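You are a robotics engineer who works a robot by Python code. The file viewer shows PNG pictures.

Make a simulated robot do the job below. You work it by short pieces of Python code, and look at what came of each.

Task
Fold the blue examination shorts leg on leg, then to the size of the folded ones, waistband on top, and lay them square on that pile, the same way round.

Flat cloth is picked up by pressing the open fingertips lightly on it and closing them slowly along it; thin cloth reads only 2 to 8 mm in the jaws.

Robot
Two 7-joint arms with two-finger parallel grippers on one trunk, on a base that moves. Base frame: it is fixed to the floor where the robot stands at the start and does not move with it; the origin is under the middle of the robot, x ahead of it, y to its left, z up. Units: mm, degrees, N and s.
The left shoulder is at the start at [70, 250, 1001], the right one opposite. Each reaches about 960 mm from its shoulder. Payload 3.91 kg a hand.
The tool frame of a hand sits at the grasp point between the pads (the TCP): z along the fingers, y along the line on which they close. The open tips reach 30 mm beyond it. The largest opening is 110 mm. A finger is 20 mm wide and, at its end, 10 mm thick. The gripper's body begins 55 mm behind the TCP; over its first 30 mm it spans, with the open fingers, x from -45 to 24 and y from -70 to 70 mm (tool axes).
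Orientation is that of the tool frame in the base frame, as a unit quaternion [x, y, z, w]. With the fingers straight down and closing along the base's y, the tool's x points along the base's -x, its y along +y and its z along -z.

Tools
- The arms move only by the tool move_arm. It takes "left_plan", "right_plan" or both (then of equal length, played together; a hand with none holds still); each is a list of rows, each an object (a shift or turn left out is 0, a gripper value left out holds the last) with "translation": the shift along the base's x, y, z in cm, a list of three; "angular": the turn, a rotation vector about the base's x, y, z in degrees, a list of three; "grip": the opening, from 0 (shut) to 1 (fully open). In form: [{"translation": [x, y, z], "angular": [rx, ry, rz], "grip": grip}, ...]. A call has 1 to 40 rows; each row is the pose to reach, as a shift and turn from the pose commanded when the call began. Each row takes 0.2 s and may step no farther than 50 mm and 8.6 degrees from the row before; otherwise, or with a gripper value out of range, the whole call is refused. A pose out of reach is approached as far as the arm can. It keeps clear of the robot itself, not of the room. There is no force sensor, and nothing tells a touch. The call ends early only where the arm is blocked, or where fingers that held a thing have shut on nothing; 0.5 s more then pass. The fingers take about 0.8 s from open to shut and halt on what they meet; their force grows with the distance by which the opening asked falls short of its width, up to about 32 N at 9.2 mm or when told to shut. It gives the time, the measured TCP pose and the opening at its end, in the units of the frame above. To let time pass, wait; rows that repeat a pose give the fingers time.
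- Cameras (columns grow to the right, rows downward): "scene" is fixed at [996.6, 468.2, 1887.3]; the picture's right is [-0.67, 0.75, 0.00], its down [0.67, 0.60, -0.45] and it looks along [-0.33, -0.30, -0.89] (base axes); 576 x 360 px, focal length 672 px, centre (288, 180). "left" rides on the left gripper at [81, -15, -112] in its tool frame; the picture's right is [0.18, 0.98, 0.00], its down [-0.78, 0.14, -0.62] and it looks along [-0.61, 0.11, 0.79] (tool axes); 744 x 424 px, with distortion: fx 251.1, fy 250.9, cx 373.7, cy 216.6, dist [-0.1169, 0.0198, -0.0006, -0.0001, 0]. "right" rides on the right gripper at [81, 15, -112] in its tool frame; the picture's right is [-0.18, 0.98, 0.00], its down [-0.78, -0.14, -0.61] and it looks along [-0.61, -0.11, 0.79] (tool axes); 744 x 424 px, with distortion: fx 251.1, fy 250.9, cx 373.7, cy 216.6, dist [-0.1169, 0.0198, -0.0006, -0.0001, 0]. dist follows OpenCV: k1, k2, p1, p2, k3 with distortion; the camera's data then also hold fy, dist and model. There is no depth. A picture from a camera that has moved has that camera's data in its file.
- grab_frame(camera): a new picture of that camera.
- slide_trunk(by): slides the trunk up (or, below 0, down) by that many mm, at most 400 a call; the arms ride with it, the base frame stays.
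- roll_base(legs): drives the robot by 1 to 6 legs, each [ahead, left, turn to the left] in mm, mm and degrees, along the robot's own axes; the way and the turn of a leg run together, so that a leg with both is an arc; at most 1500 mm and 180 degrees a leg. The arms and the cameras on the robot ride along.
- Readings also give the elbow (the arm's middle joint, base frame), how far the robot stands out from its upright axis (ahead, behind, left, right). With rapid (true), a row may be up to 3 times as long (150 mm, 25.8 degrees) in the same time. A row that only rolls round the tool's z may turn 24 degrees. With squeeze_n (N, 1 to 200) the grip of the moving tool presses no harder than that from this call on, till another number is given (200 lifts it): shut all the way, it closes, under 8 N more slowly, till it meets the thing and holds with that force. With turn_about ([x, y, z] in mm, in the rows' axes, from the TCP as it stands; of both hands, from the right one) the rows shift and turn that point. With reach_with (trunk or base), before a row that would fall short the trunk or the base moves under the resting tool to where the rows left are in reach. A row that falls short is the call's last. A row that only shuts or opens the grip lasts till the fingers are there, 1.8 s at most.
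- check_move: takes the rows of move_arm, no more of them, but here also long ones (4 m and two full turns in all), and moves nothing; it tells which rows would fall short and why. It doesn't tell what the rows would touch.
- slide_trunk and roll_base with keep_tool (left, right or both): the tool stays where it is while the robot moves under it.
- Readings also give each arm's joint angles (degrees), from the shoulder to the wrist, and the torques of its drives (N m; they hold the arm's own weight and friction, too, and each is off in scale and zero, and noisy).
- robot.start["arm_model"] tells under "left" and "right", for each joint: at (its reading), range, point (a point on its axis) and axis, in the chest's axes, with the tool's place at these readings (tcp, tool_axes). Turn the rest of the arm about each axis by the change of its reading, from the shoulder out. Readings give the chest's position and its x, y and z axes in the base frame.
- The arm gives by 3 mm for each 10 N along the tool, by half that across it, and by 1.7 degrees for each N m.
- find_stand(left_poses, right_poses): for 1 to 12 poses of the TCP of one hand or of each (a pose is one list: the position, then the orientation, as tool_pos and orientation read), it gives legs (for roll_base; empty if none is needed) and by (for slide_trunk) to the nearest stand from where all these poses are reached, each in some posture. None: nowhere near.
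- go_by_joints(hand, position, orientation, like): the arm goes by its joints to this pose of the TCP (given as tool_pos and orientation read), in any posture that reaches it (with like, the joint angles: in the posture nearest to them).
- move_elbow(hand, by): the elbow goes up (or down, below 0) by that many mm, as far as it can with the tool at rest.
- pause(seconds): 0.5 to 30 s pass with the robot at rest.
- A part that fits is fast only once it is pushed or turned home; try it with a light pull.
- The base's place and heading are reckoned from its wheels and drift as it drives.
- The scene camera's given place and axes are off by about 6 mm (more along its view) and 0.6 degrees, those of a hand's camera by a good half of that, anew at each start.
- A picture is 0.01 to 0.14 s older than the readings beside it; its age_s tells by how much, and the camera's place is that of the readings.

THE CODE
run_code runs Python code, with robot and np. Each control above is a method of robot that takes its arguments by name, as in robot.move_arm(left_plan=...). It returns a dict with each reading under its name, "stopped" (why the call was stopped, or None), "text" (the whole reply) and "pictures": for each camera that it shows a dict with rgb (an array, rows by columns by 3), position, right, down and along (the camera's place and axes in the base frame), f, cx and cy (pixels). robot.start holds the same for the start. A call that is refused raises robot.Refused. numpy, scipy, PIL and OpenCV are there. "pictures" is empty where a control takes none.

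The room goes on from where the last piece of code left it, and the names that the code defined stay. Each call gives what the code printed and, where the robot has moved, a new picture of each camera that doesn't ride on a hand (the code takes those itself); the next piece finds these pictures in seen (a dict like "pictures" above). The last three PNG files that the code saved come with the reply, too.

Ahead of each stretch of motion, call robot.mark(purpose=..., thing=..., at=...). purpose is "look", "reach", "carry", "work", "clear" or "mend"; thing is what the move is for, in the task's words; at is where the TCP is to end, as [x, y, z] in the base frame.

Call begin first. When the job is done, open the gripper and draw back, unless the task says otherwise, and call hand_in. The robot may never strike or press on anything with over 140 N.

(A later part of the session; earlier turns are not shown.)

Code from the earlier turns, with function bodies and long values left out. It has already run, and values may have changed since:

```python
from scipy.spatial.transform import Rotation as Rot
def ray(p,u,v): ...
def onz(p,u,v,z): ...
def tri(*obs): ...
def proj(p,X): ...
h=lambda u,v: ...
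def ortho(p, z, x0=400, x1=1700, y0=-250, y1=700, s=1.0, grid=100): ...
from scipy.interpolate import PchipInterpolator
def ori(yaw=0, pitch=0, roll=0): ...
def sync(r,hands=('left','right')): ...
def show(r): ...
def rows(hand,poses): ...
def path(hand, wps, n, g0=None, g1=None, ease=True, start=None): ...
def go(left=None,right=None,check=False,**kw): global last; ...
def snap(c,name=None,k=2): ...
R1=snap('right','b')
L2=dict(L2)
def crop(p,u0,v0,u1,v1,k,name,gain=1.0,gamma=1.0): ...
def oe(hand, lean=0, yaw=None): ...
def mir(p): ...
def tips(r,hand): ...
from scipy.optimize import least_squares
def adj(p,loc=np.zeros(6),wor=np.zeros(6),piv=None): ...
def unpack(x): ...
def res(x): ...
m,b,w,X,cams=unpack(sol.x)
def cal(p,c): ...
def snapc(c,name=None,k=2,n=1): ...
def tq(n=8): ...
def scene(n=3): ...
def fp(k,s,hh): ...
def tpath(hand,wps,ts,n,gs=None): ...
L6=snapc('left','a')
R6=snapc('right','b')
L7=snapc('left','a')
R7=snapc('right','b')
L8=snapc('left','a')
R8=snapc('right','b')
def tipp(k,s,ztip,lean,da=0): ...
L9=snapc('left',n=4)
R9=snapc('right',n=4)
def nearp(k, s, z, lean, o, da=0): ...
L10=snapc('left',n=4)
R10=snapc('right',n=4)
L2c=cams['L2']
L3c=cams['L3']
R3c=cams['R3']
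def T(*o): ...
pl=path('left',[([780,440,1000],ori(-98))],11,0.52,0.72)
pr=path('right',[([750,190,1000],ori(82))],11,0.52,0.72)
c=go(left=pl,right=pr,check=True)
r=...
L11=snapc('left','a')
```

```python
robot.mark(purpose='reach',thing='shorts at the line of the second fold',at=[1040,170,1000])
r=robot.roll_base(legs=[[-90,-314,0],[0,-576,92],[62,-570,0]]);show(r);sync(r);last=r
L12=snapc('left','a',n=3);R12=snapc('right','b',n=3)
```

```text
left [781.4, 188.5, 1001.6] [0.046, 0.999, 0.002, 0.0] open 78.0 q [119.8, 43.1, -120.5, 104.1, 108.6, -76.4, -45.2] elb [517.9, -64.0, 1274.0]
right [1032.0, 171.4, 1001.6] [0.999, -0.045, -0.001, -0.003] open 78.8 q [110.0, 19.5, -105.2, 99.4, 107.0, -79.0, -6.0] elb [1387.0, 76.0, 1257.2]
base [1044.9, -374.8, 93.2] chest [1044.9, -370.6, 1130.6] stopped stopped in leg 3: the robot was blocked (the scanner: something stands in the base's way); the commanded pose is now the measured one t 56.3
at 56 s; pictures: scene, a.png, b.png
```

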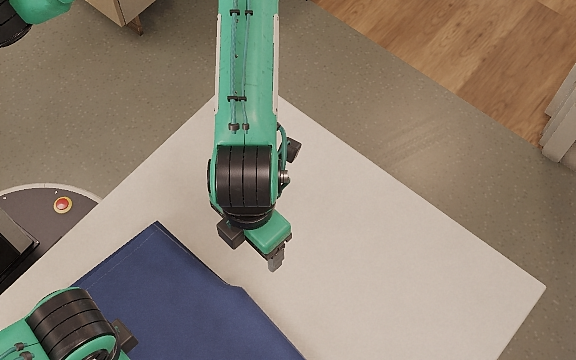

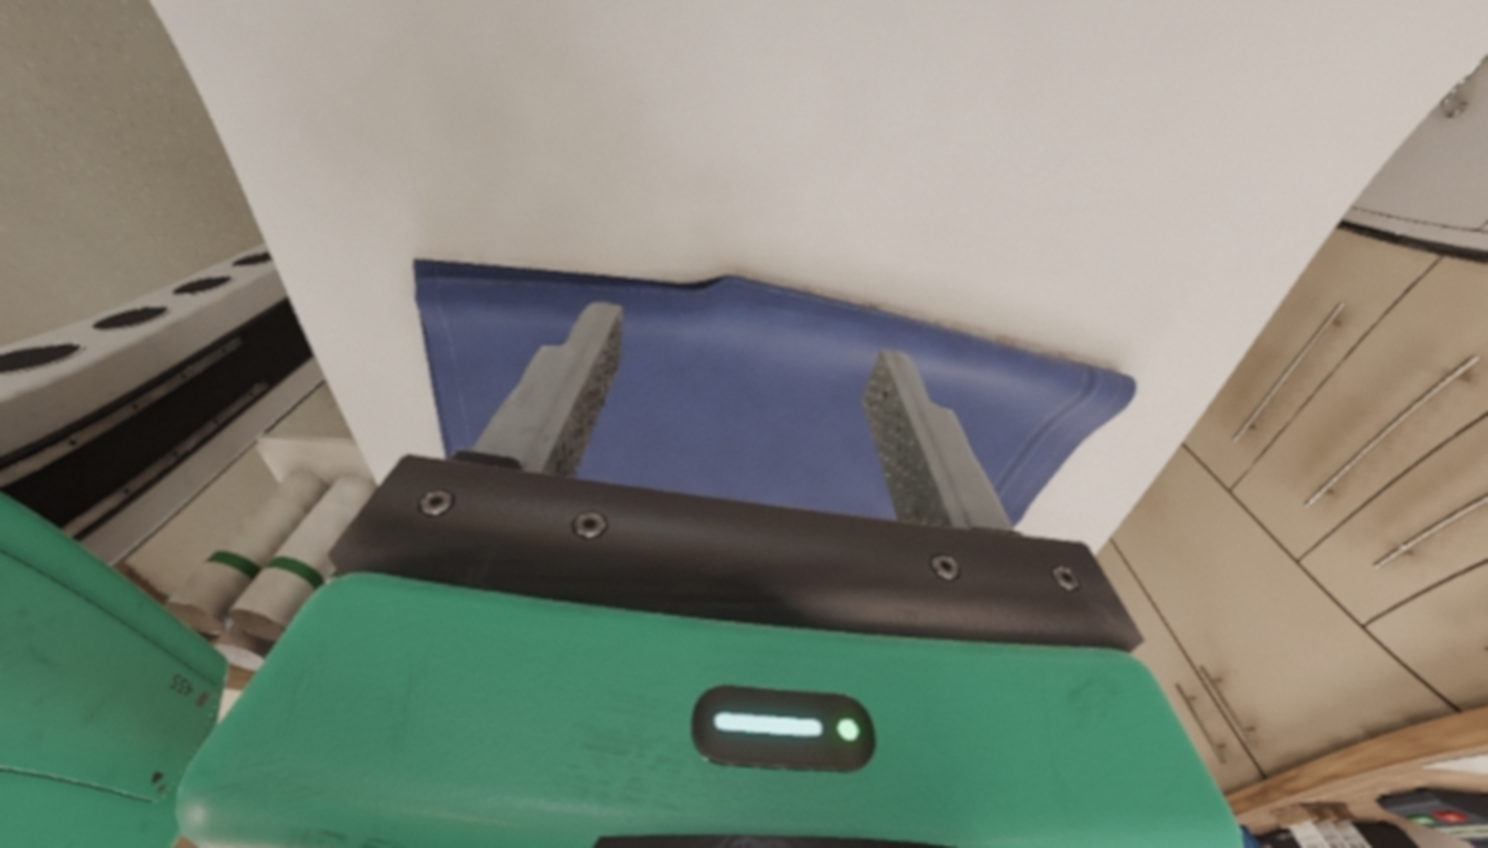

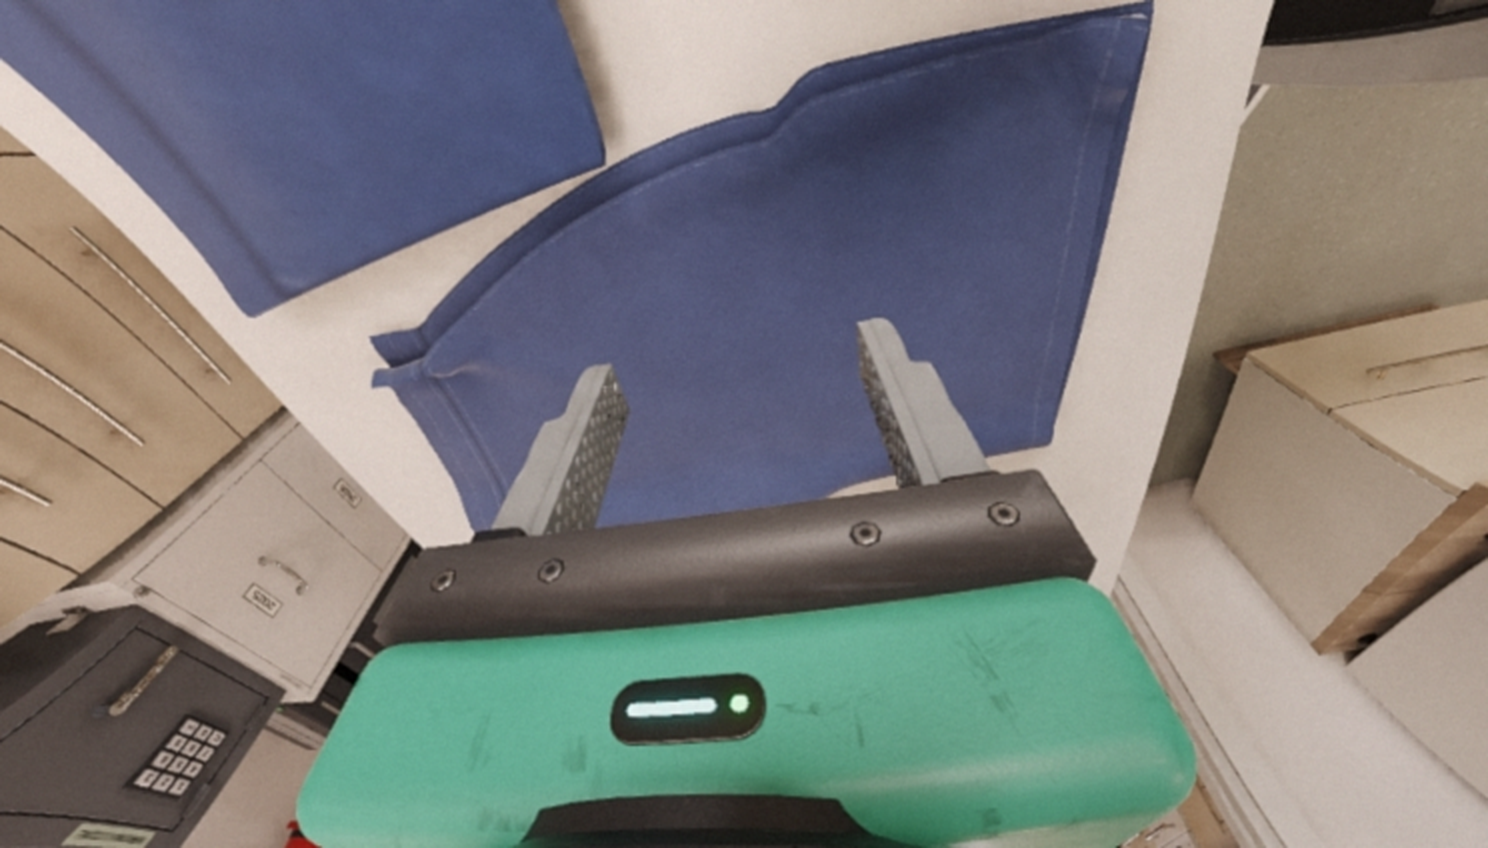

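```python
ortho(L12,826,x0=720,x1=1200,y0=-120,y1=600,s=1.8,grid=50).save('a.png')
ortho(R12,826,x0=720,x1=1200,y0=-120,y1=600,s=1.8,grid=50).save('b.png')
S12=scene()
ortho(S12,826,x0=720,x1=1200,y0=-120,y1=600,s=1.8,grid=50).save('c.png')
print('A',onz(R12,*h(250,318),835),'C',onz(R12,*h(606,162),842))
print('waist far bottom',onz(R12,*h(370,337),821),'hem far',onz(R12,*h(1153,0),820))
print('hem inner bottom L',onz(L12,*h(414,259),820),'crotch',onz(L12,*h(727,277),825),'waist c',onz(L12,*h(1136,382),832))
print('hem inner top',T((L12,415,298),(R12,1052,444)))
print('old: waist far bottom',T((L8,965,310),(L9,843,275),(L10,569,239),(L11,1147,224)),'waist centre',T((L8,402,182),(L9,200,204),(L11,838,153)))
```

```text
A [1082.93290561  499.0045401   835.        ] C [1089.72714383  225.87852029  842.        ]
waist far bottom [1039.95738071  436.27930218  821.        ] hem far [1093.61855527  -53.21343868  820.        ]
hem inner bottom L [814.17837361 -13.6147505  820.        ] crotch [811.38645623 178.88001338 825.        ] waist c [850.97175773 468.82404509 832.        ]
hem inner top (array([831.8,  -8.9, 838.3]), [np.float64(1.0), np.float64(1.0)])
old: waist far bottom (array([1016. ,  458.8,  821.1]), [np.float64(0.2), np.float64(0.2), np.float64(0.3), np.float64(0.4)]) waist centre (array([821.3, 482.1, 837.9]), [np.float64(0.6), np.float64(0.6), np.float64(0.2)])
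at 56 s; pictures: a.png, b.png, c.png
```

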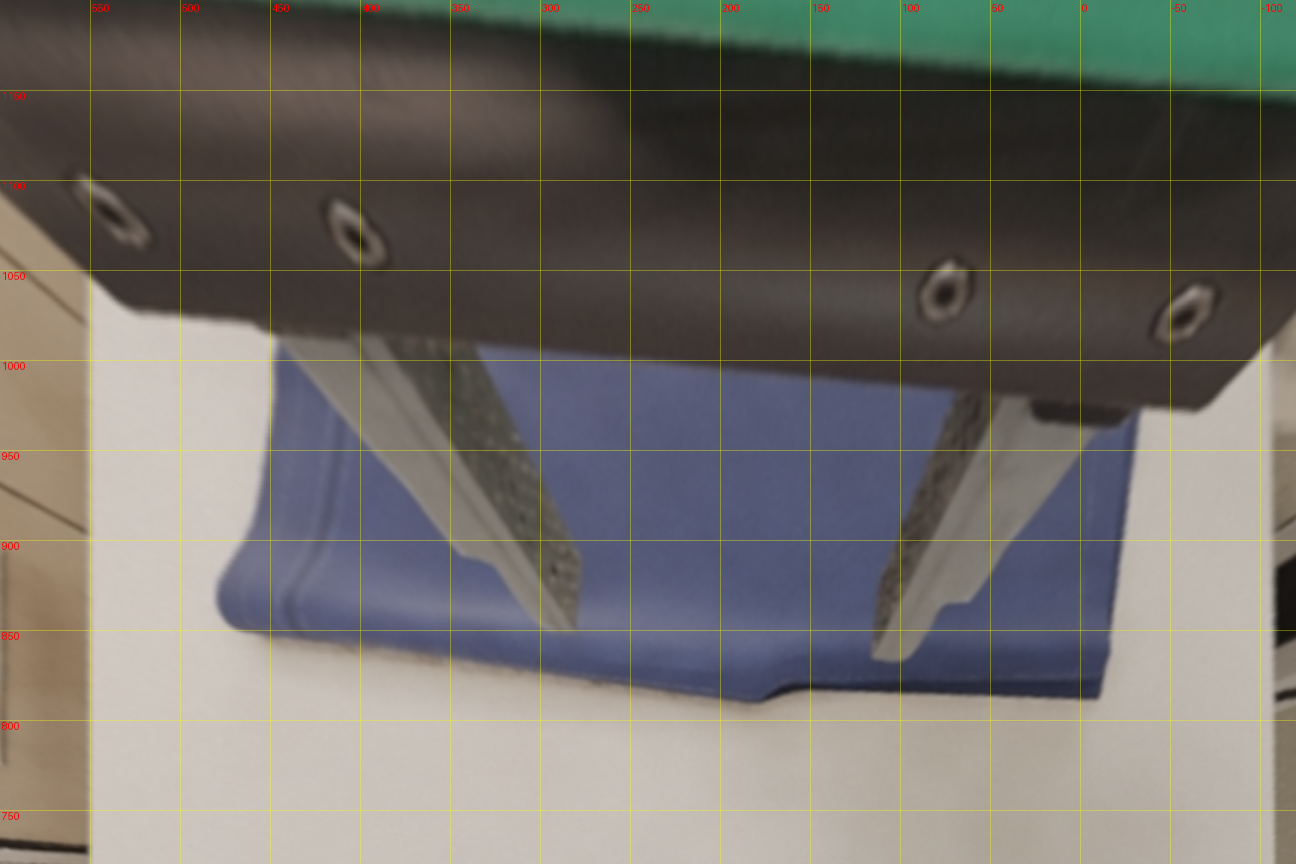

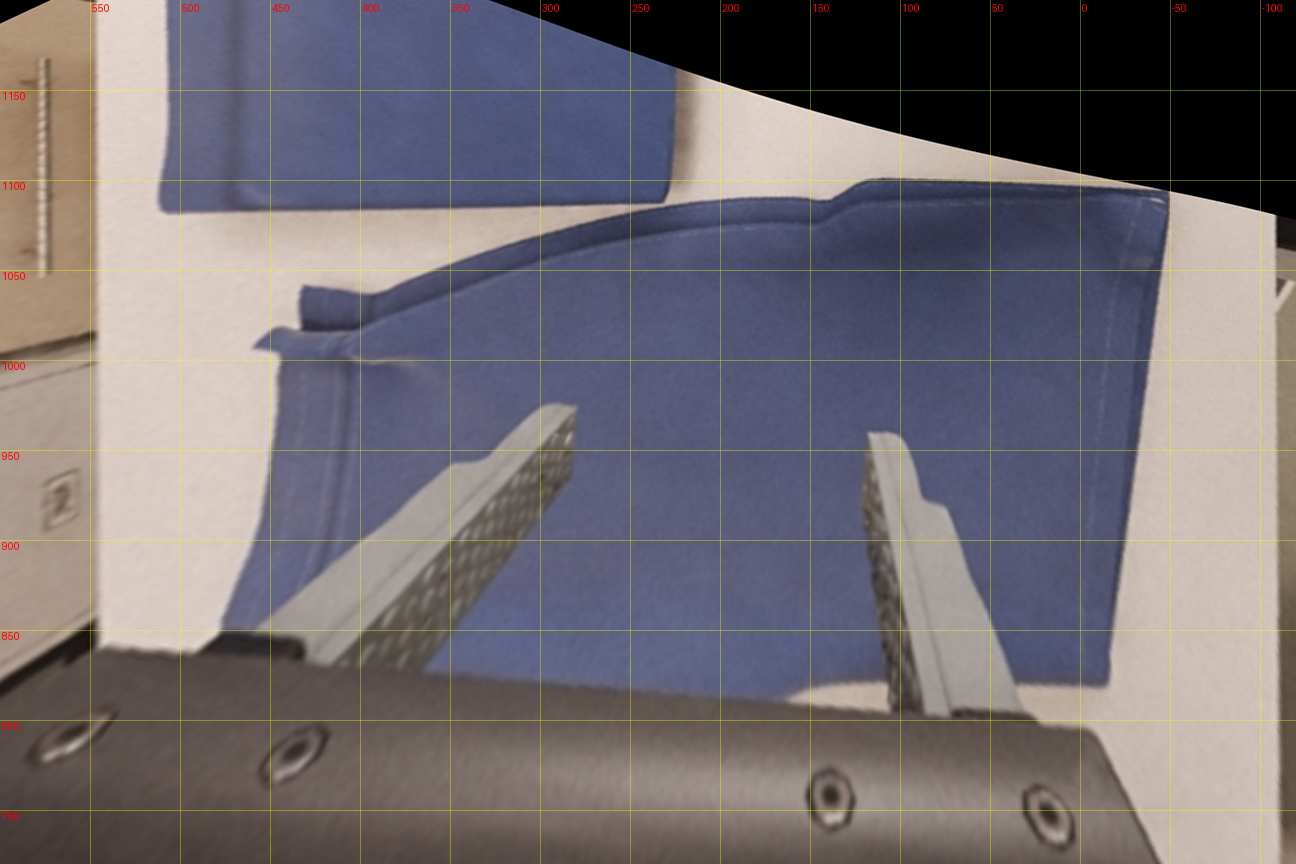

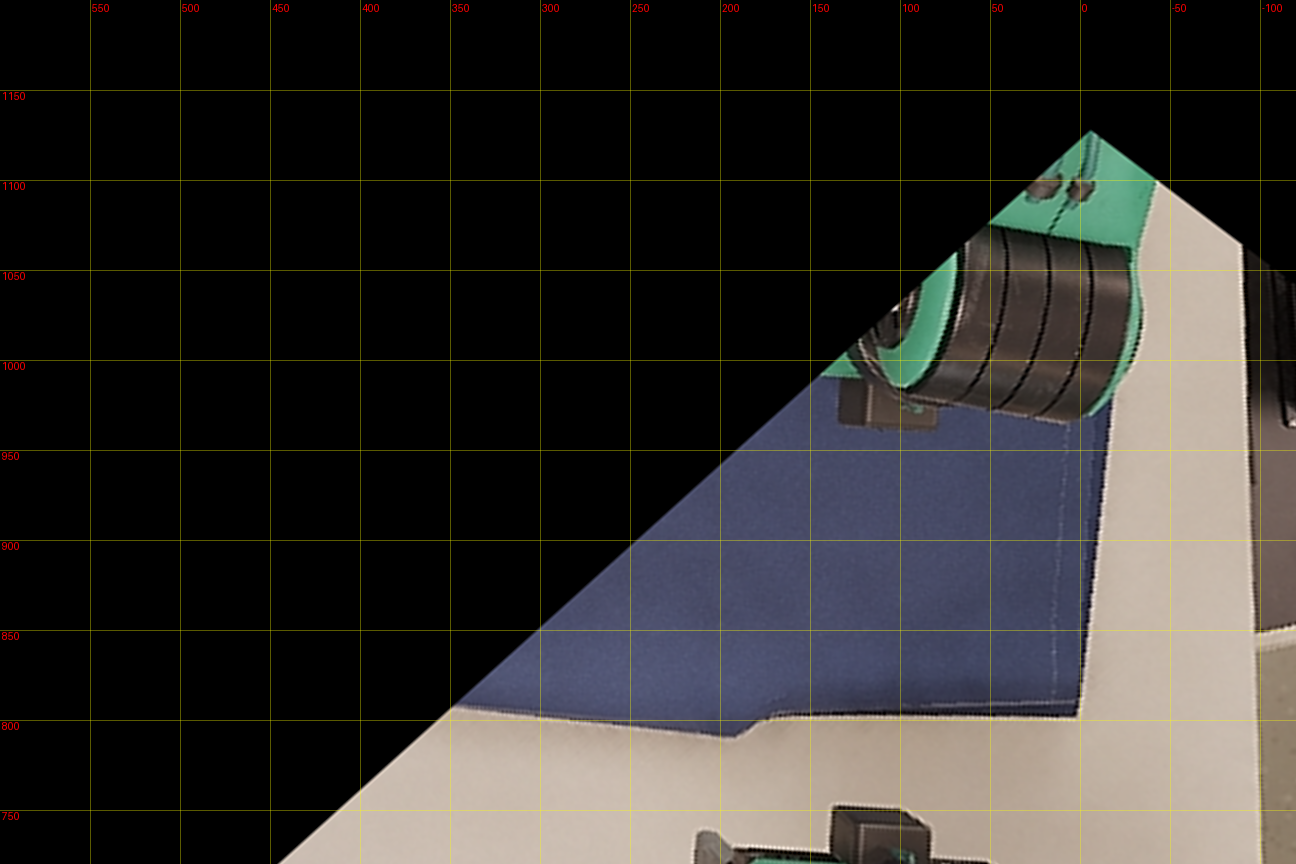

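```python
old=np.array([[1058.9,515.5],[1016,458.8],[1083,-29],[803,-1],[790,193],[1072.8,251]]);new=np.array([[1082.9,499],[1040,436.3],[1093.6,-53.2],[814.2,-13.6],[811.4,179],[1089.7,226]])
def rig(p,X): 
    c,s=np.cos(p[2]),np.sin(p[2]);return np.array(X)@np.array([[c,s],[-s,c]])+p[:2]
pr_=least_squares(lambda p:(rig(p,old)-new).ravel(),[0,0,0]).x
print(pr_,np.degrees(pr_[2]),(rig(pr_,old)-new).round(1))
PILE=rig(pr_,[[1059,516],[1236,517],[1338,257],[1072,249],[1350,452]]);print(PILE.round())
an=8.0
e3=np.array([np.cos(np.radians(an)),-np.sin(np.radians(an)),0]);a3=np.array([np.sin(np.radians(an)),np.cos(np.radians(an)),0])
def online(x,z,s=305): return np.array([x,(s-a3[0]*x)/a3[1],z])
gl=online(846,851);gr=online(1048,851);print(gl,gr)
ql=ori(-an);qr=ori(180-an)
robot.mark(purpose='reach',thing='shorts at the line of the second fold',at=gr.round().tolist())
pl=tpath('left',[(gl+[-8,0,70],ql),(gl+[0,0,20],ql),(gl,ql)],[3,5,7],12);pr=tpath('right',[(gr+[0,0,70],qr),(gr+[0,0,20],qr),(gr,qr)],[3,5,7],12)
c=go(left=pl,right=pr,check=True)
if 'every row' in c['text']:
    r=go(left=pl,right=pr)
    print(r['left_joint torques'],r['right_joint torques'])
L13=snapc('left','a');R13=snapc('right','b')
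```

```text
[12.06867153  7.41733333 -0.02726918] -1.5624090614534412 [[ 1.7 -5.1]
 [ 0.2  2. ]
 [ 0.3  2.1]
 [ 0.5 -1.9]
 [-4.4 -0.2]
 [ 1.6  3.1]]
[[1085.  494.]
 [1262.  491.]
 [1357.  228.]
 [1090.  227.]
 [1374.  422.]]
[846.         189.09986346 851.        ] [1048.          160.71061485  851.        ]
every row is in reach
left [846.4, 189.1, 853.0] [0.069, 0.998, -0.001, -0.001] open 78.0 q [105.4, 33.1, -124.2, 102.3, 98.1, -62.7, -37.5] elb [571.1, 5.0, 1213.0]
right [1048.1, 160.2, 854.3] [0.998, -0.069, -0.001, 0.0] open 78.8 q [98.8, 19.5, -113.7, 101.7, 94.2, -68.0, 0.7] elb [1387.9, 93.9, 1182.9]
base [1044.9, -374.8, 93.2] chest [1045.2, -371.3, 1131.9] stopped None t 58.9
[20.85, -2.46, 8.23, -1.27, 0.19, 0.0, 0.06] [19.18, -0.82, 6.25, -1.59, -0.57, 0.23, 0.18]
at 59 s; pictures: scene, a.png, b.png
```

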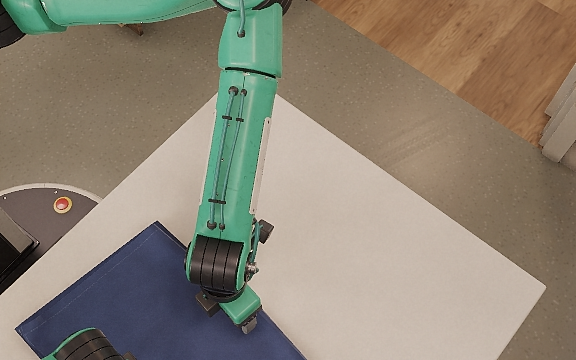

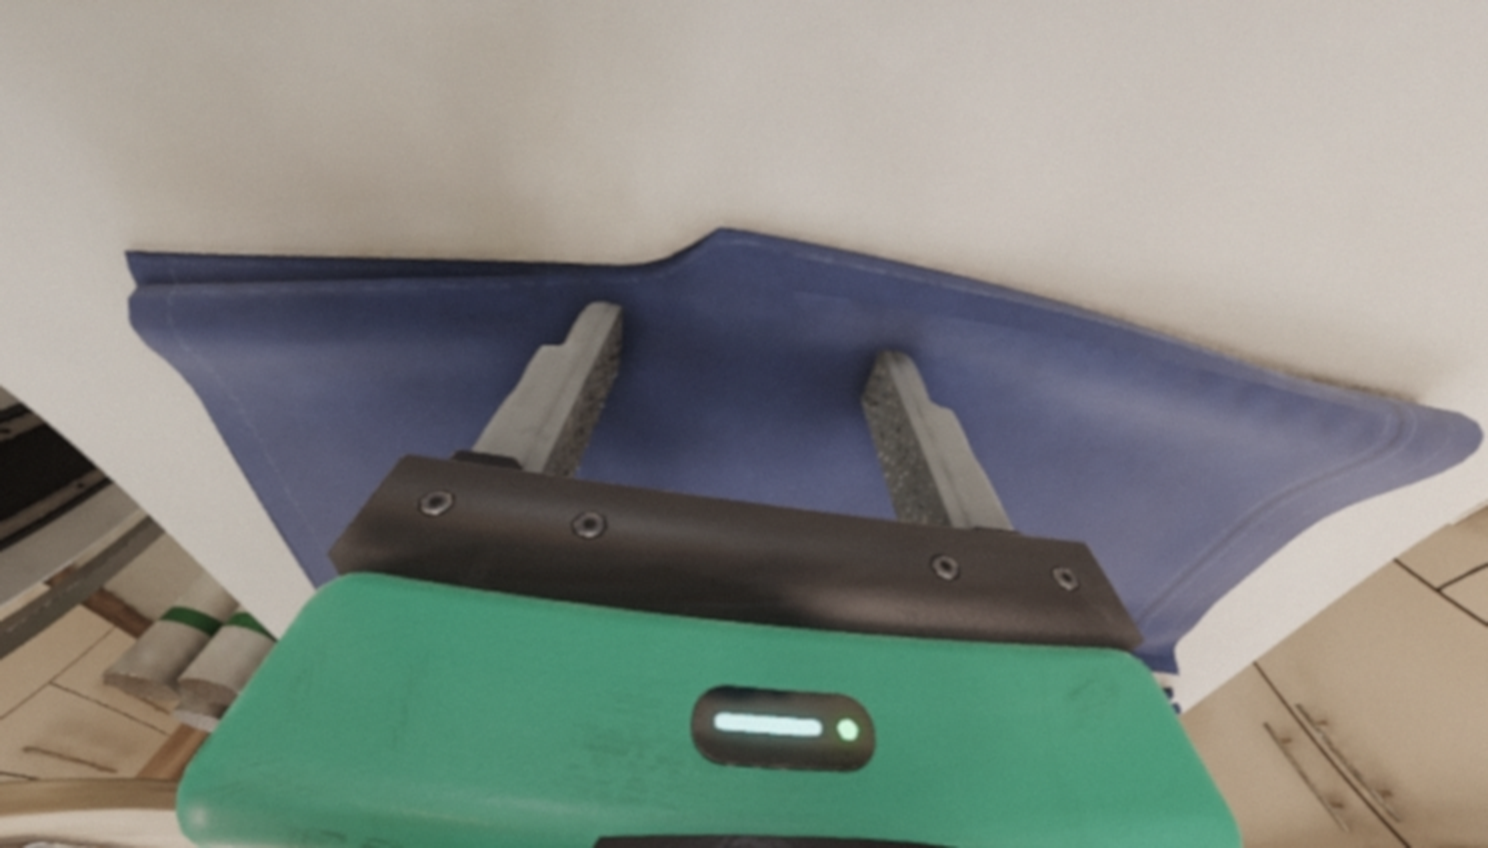

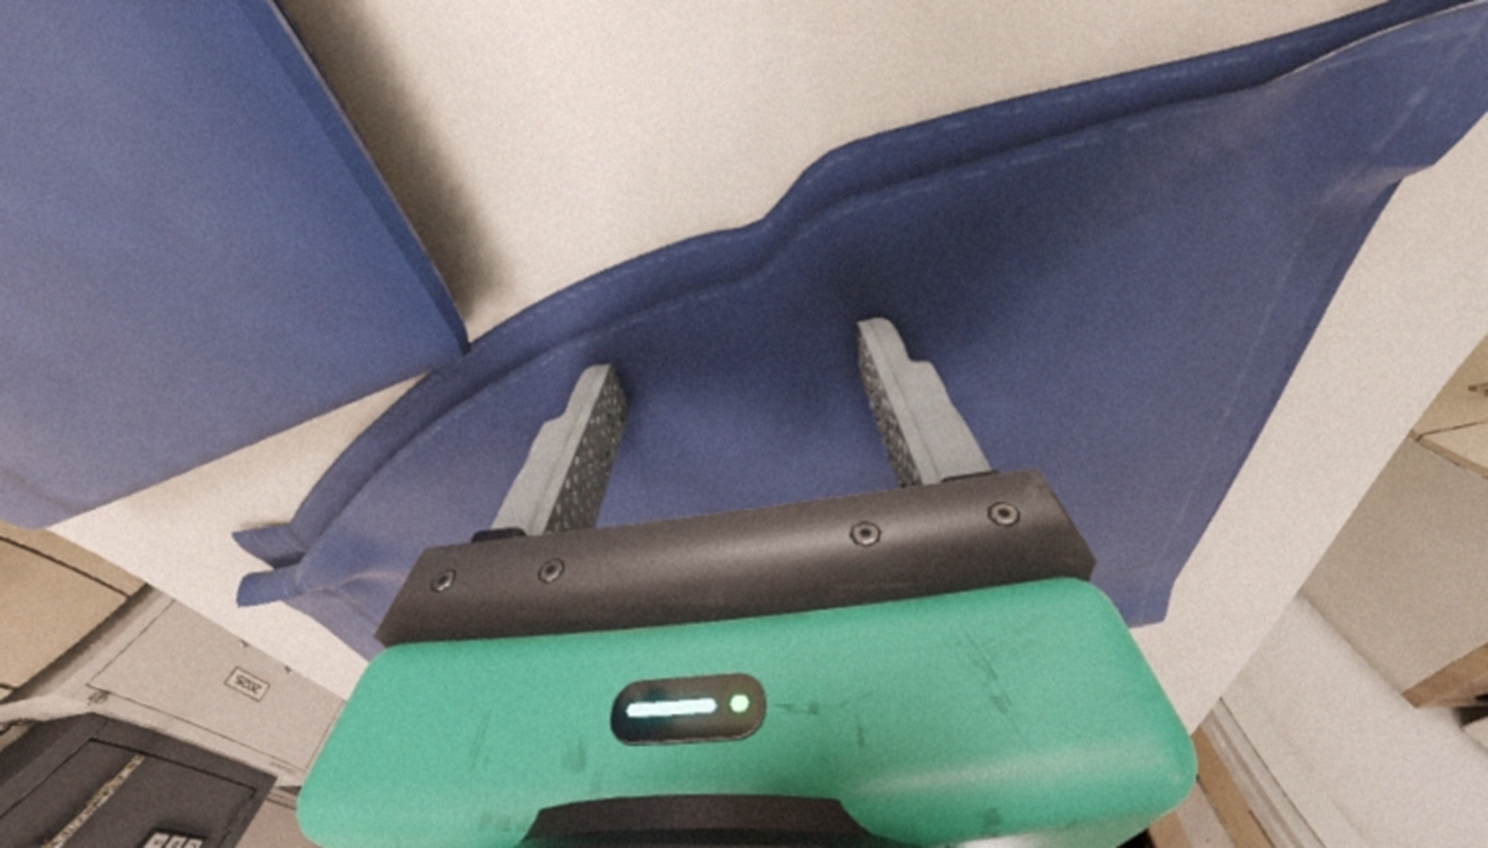

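```python
gs=list(np.linspace(0.72,0.0,13)[1:])+[0,0]
n=len(gs)
pl=[(gl+[0,0,-1.5*min(1,(i+1)/2)+0.08*i],ql,g) for i,g in enumerate(gs)]
pr=[(gr+[0,0,-0.3+0.08*i],qr,g) for i,g in enumerate(gs)]
r=go(left=pl,right=pr)
L14=snapc('left','a',n=3);R14=snapc('right','b',n=3)
```

```text
left [847.4, 188.9, 853.6] [0.068, 0.998, 0.003, -0.001] open 8.6 q [105.3, 33.2, -123.9, 102.6, 97.6, -62.6, -37.1] elb [570.0, 4.0, 1212.2]
right [1047.6, 160.3, 854.5] [0.998, -0.07, -0.001, 0.001] open 10.9 q [98.7, 19.5, -113.5, 101.7, 94.2, -68.1, 0.8] elb [1388.0, 94.0, 1181.9]
base [1044.9, -374.8, 93.2] chest [1045.5, -371.4, 1131.7] stopped None t 64.1
at 64 s; pictures: scene, a.png, b.png
```

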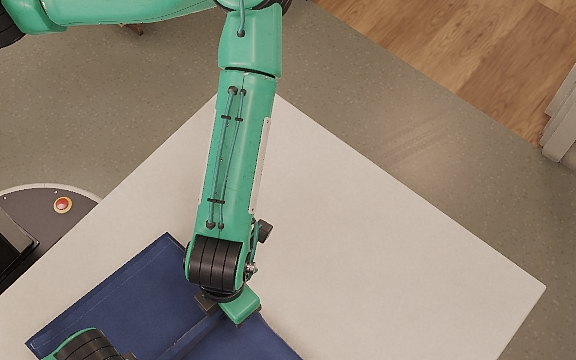

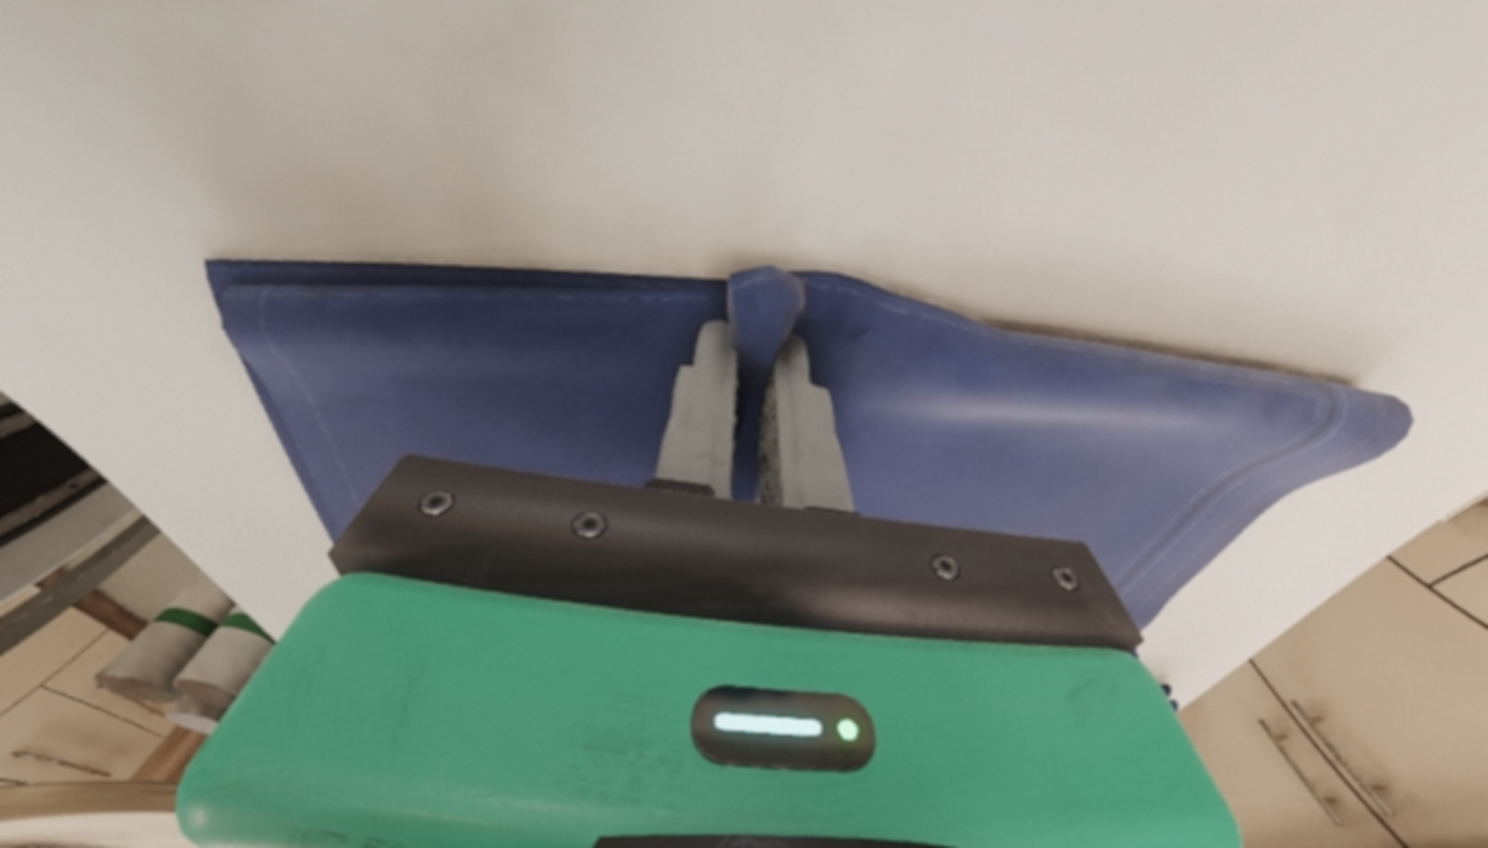

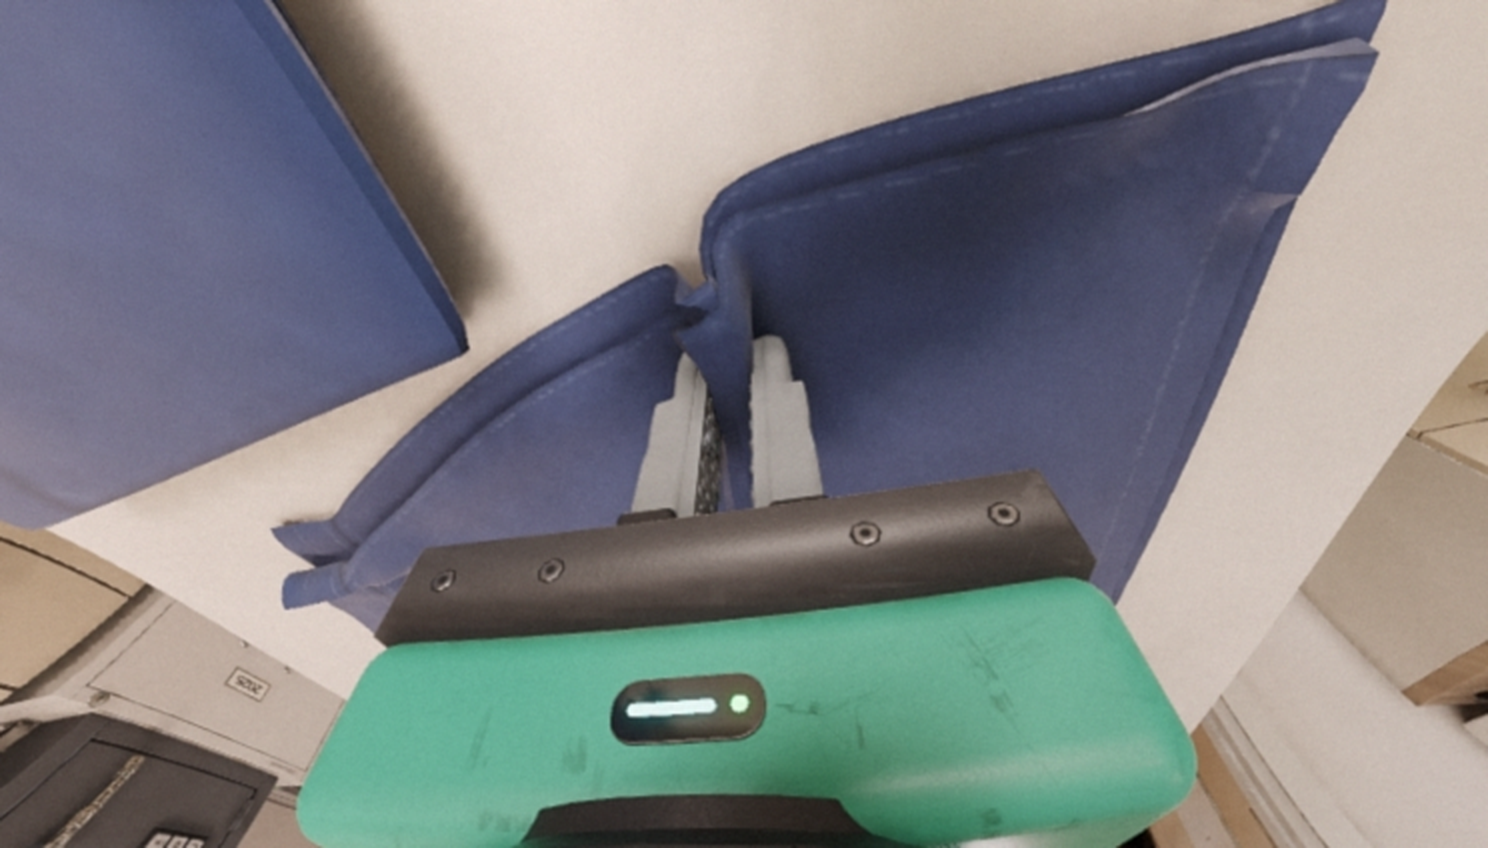

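```python
tl=np.array(last['left_tool_pos'])-[0,0,30];tr=np.array(last['right_tool_pos'])-[0,0,30]
HALF=np.linalg.norm((tr-tl)[:2])/2;c0=(tl+tr)/2;print(HALF,c0)
def pair(c,psi,th,half=None):
    half=half or HALF
    d=np.array([np.cos(np.radians(psi)),np.sin(np.radians(psi)),0]);Rl=Rot.from_rotvec(d*np.radians(th))
    ql=Rl*ori(psi);qr=Rl*ori(180+psi);c=np.array(c,float)
    return (c-half*d-ql.apply([0,0,30]),ql),(c+half*d-qr.apply([0,0,30]),qr)
def ppath(keys,ts,n,ease=0.5):
    # keys: rows of [x,y,z,psi,lean] of the point between the two fingertips; first is the present one
    K=np.array(keys,float);t=np.array(ts,float)/ts[-1];u=np.arange(1,n+1)/n;u=np.clip((1-ease)*u+ease*(0.5-0.5*np.cos(np.pi*u)),0,1)
    V=PchipInterpolator(t,K)(u);o=[pair(v[:3],v[3],v[4]) for v in V]
    return [x[0] for x in o],[x[1] for x in o]
K0=[c0[0],c0[1],821,-8,0];K1=[c0[0],c0[1]+3,925,-8,0]
pl,pr=ppath([K0,K1],[0,1],7)
# check the whole way ahead as well
fl,fr_=ppath([K1,[950,235,1095,-7,20],[1080,380,1125,-3,38],[1218,495,1100,0.3,50],[1218,380,985,0.3,55],[1218,262,868,0.3,60]],[0,1,2,3,4,5],25)
go(left=pl+fl,right=pr+fr_,check=True)
robot.mark(purpose='work',thing='fold the shorts to the size of the folded ones',at=[1052,215,1125])
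r=go(left=pl,right=pr)
L15=snapc('left','a',n=3);R15=snapc('right','b',n=3)
```

```text
101.11626970967626 [947.5  174.6  824.05]
every row is in reach
left [848.0, 191.4, 955.4] [0.068, 0.998, 0.002, -0.001] open 7.8 q [114.7, 34.8, -120.2, 103.6, 106.4, -71.0, -40.1] elb [562.0, -19.0, 1262.9]
right [1047.8, 163.2, 955.5] [0.998, -0.07, 0.0, 0.001] open 10.1 q [106.7, 21.3, -107.6, 102.7, 102.9, -75.8, -1.6] elb [1400.0, 78.9, 1234.0]
base [1044.9, -374.8, 93.2] chest [1045.2, -370.2, 1130.0] stopped None t 65.9
at 66 s; pictures: scene, a.png, b.png
```

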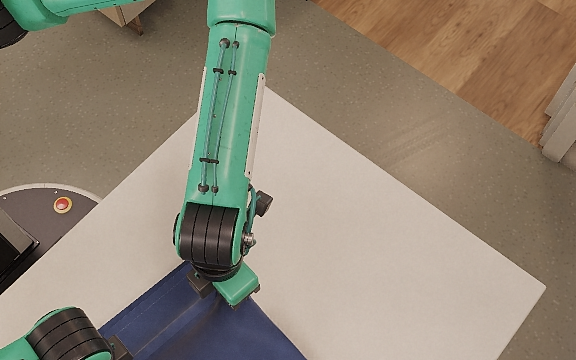

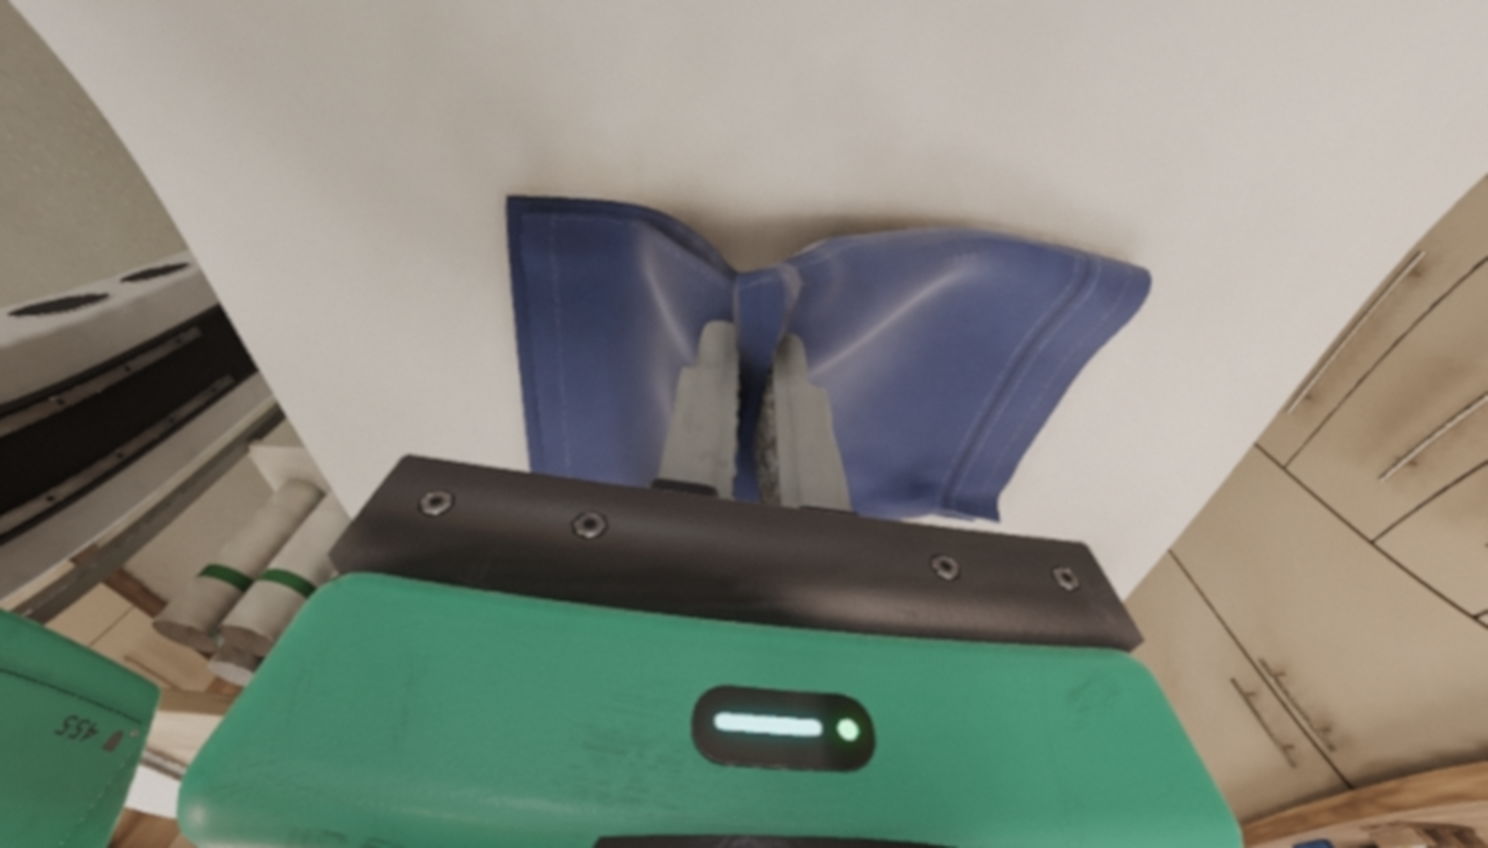

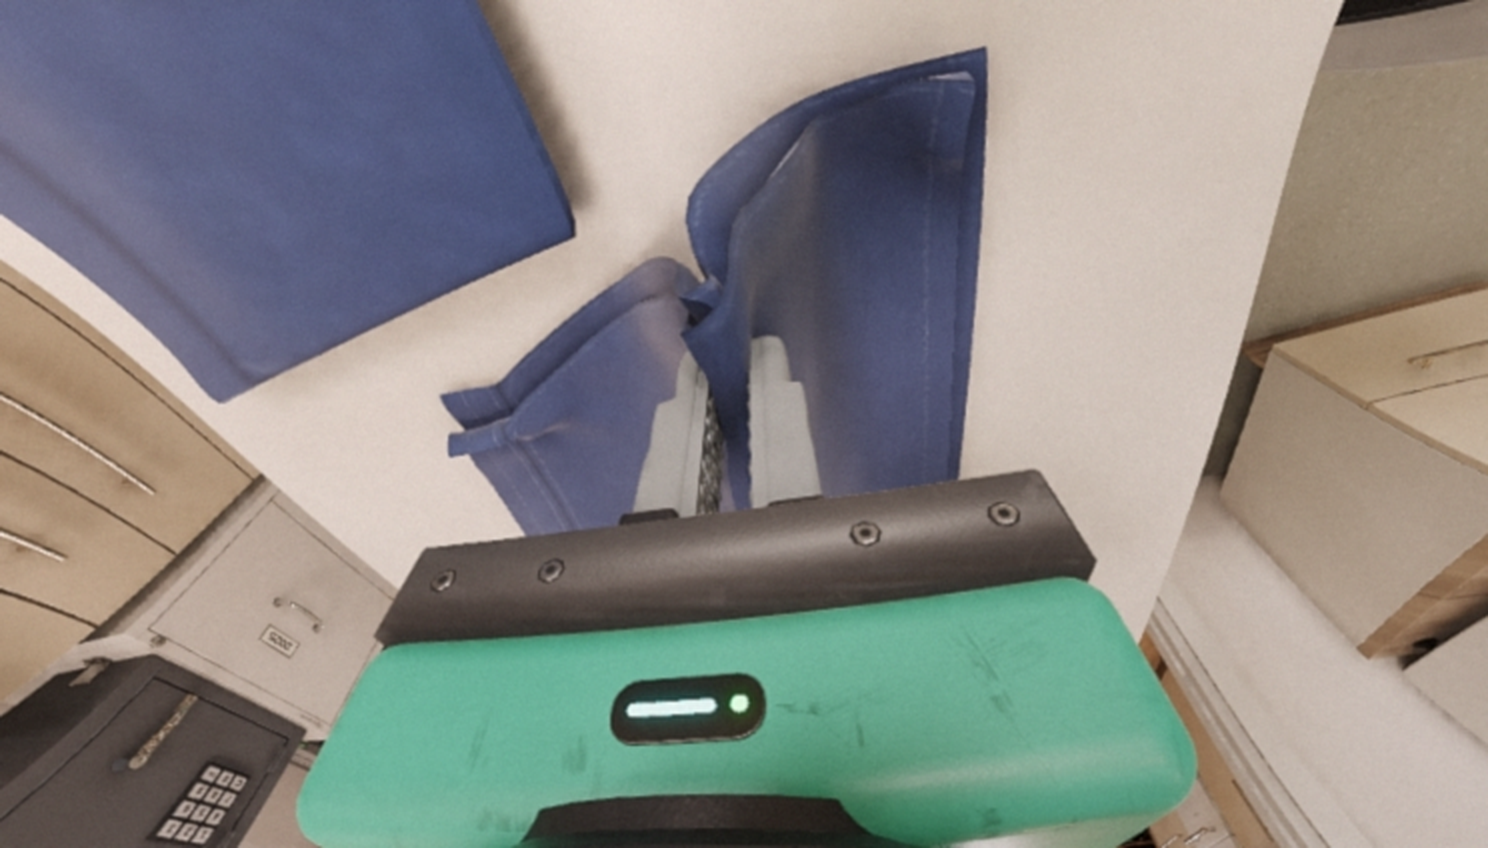

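```python
K2=[950,205,1060,-8,12];K3=[985,260,1112,-6.5,24];K4=[1110,390,1120,-2.5,38];K5=[1218,485,1112,0.3,48]
pl,pr=ppath([K1,K2,K3,K4,K5],[0,1.5,2.5,4.2,5.8],26,0.7)
c=go(left=pl,right=pr,check=True)
if 'every row' in c['text']:
    robot.mark(purpose='carry',thing='folded shorts to the pile',at=[1319,236,883])
    r=go(left=pl,right=pr)
L16=snapc('left','a',n=1);R16=snapc('right','b',n=1)
```

```text
every row is in reach
left [1119.7, 462.6, 1131.9] [-0.003, 0.914, 0.406, -0.003] open 7.4 q [112.5, -10.0, -114.6, 45.7, 84.9, -57.2, -29.4] elb [861.0, 50.0, 1272.9]
right [1321.0, 463.0, 1130.6] [0.914, 0.003, 0.0, -0.406] open 9.8 q [114.5, 41.4, -110.4, 78.4, 74.8, -53.5, -42.2] elb [1525.9, 7.9, 1254.0]
base [1044.9, -374.8, 93.2] chest [1047.9, -369.3, 1130.4] stopped None t 71.8
at 73 s; pictures: scene, a.png, b.png
```

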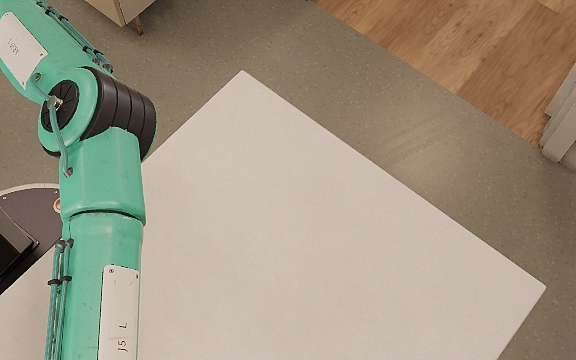

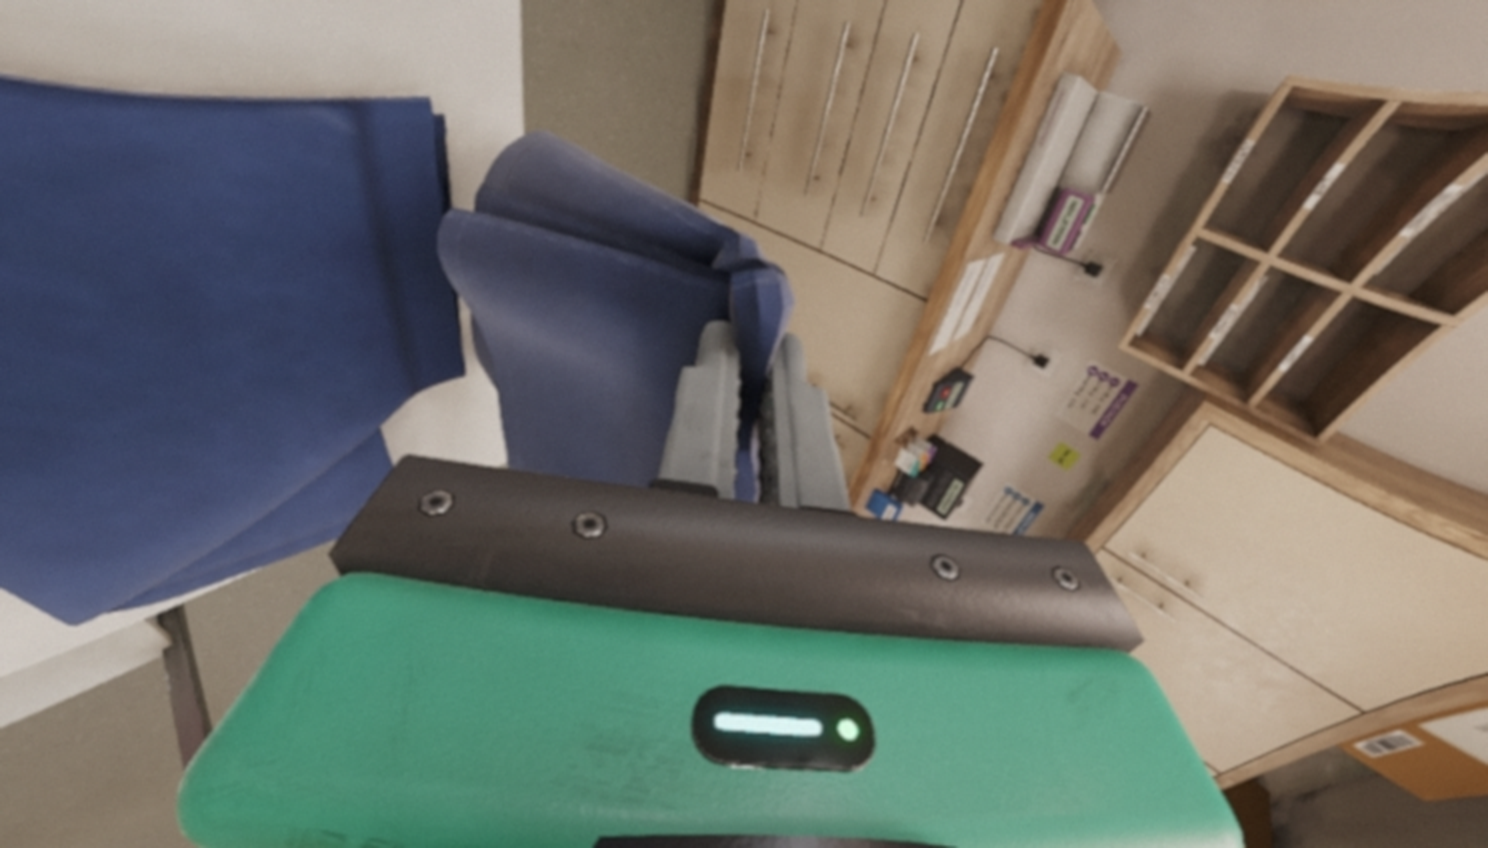

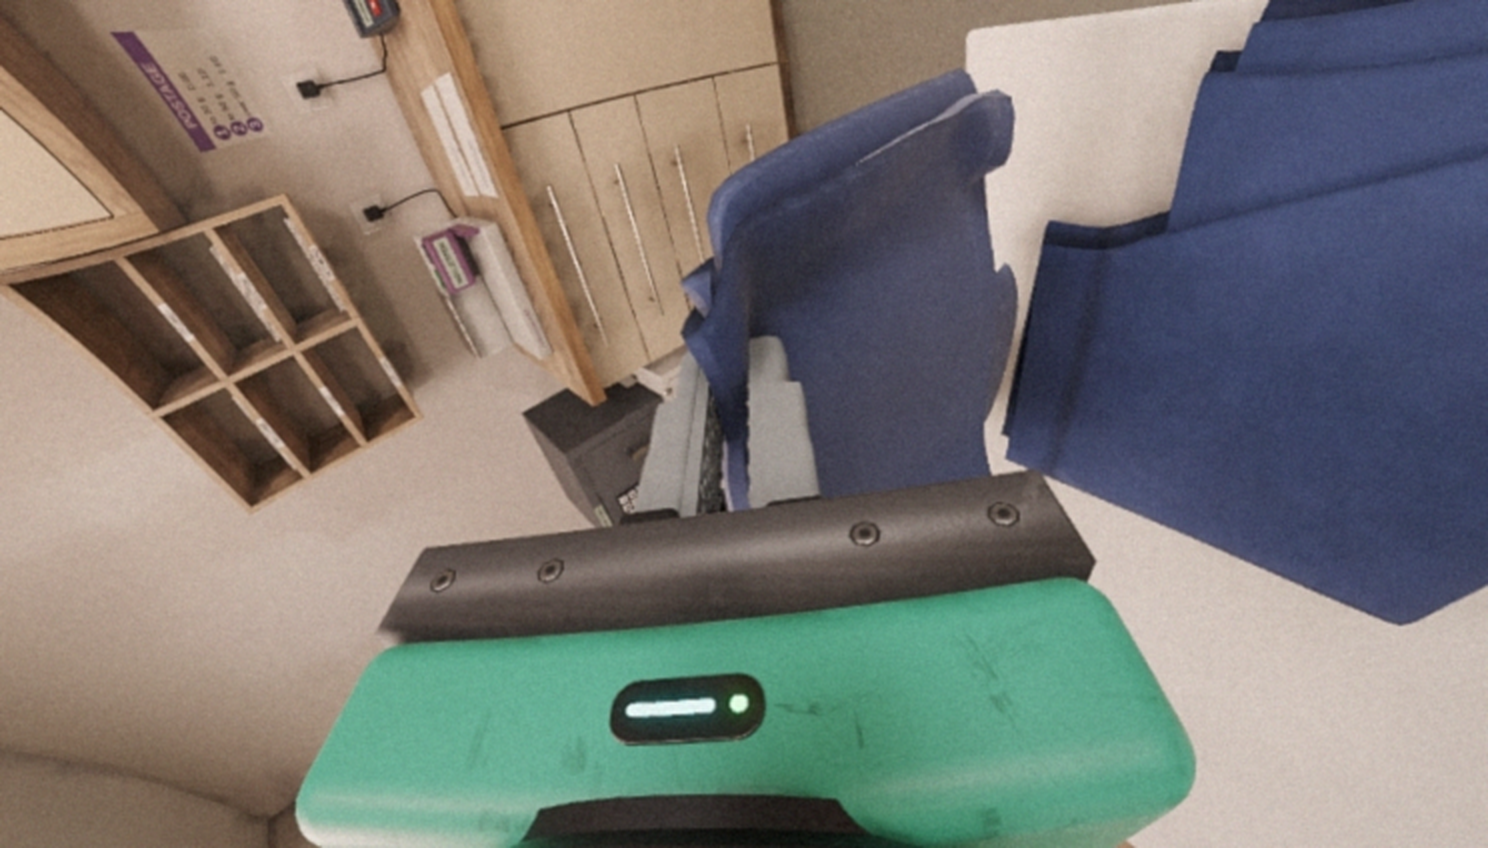

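```python
L16=snapc('left',n=3);R16=snapc('right',n=3)
print('A',T((L16,430,98),(R16,1006,459),(R12,250,318),(R15,219,402)))
print('B',T((L16,465,376),(R16,1044,245)))
print('C',T((R16,1402,624),(R12,606,162),(R15,575,237)))
print('D',onz(L16,*h(72,625),843))
print('E',onz(R16,*h(1203,73),838))
def atx(p,u,v,x):
    o,d=ray(p,*h(u,v));return (o+d*(x-o[0])/d[0]).round()
print('waist centre corner',[atx(L16,520,137,x) for x in (1080,1090,1100)])
print('hem inner',[atx(L16,443,215,x) for x in (1110,1125)])
print('hem outer top',[atx(R16,1005,92,x) for x in (1380,1395)],'bottom',[atx(R16,965,70,x) for x in (1380,1395)])
print('waist outer',[atx(R16,1005,265,x) for x in (1260,1280)])
ortho(L16,844,x0=1040,x1=1420,y0=180,y1=600,s=2.5,grid=20).save('a.png')
ortho(R16,844,x0=1040,x1=1420,y0=180,y1=600,s=2.5,grid=20).save('b.png')
```

```text
A (array([1083.1,  490.4,  844.1]), [np.float64(1.2), np.float64(3.8), np.float64(2.0), np.float64(2.8)])
B (array([1272.3,  489.3,  846.6]), [np.float64(0.2), np.float64(0.2)])
C (array([1088.7,  225.4,  850.5]), [np.float64(3.7), np.float64(2.6), np.float64(1.1)])
D [1361.72290279  224.96121649  843.        ]
E [1369.65265868  424.35090967  838.        ]
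waist centre corner [array([1080.,  477.,  984.]), array([1090.,  505.,  927.]), array([1100.,  534.,  871.])]
hem inner [array([1110.,  446.,  977.]), array([1125.,  463.,  928.])]
hem outer top [array([1380.,  459.,  992.]), array([1395.,  399., 1128.])] bottom [array([1380.,  532.,  882.]), array([1395.,  423., 1092.])]
waist outer [array([1260.,  509.,  861.]), array([1280.,  489.,  908.])]
at 73 s; pictures: a.png, b.png
```

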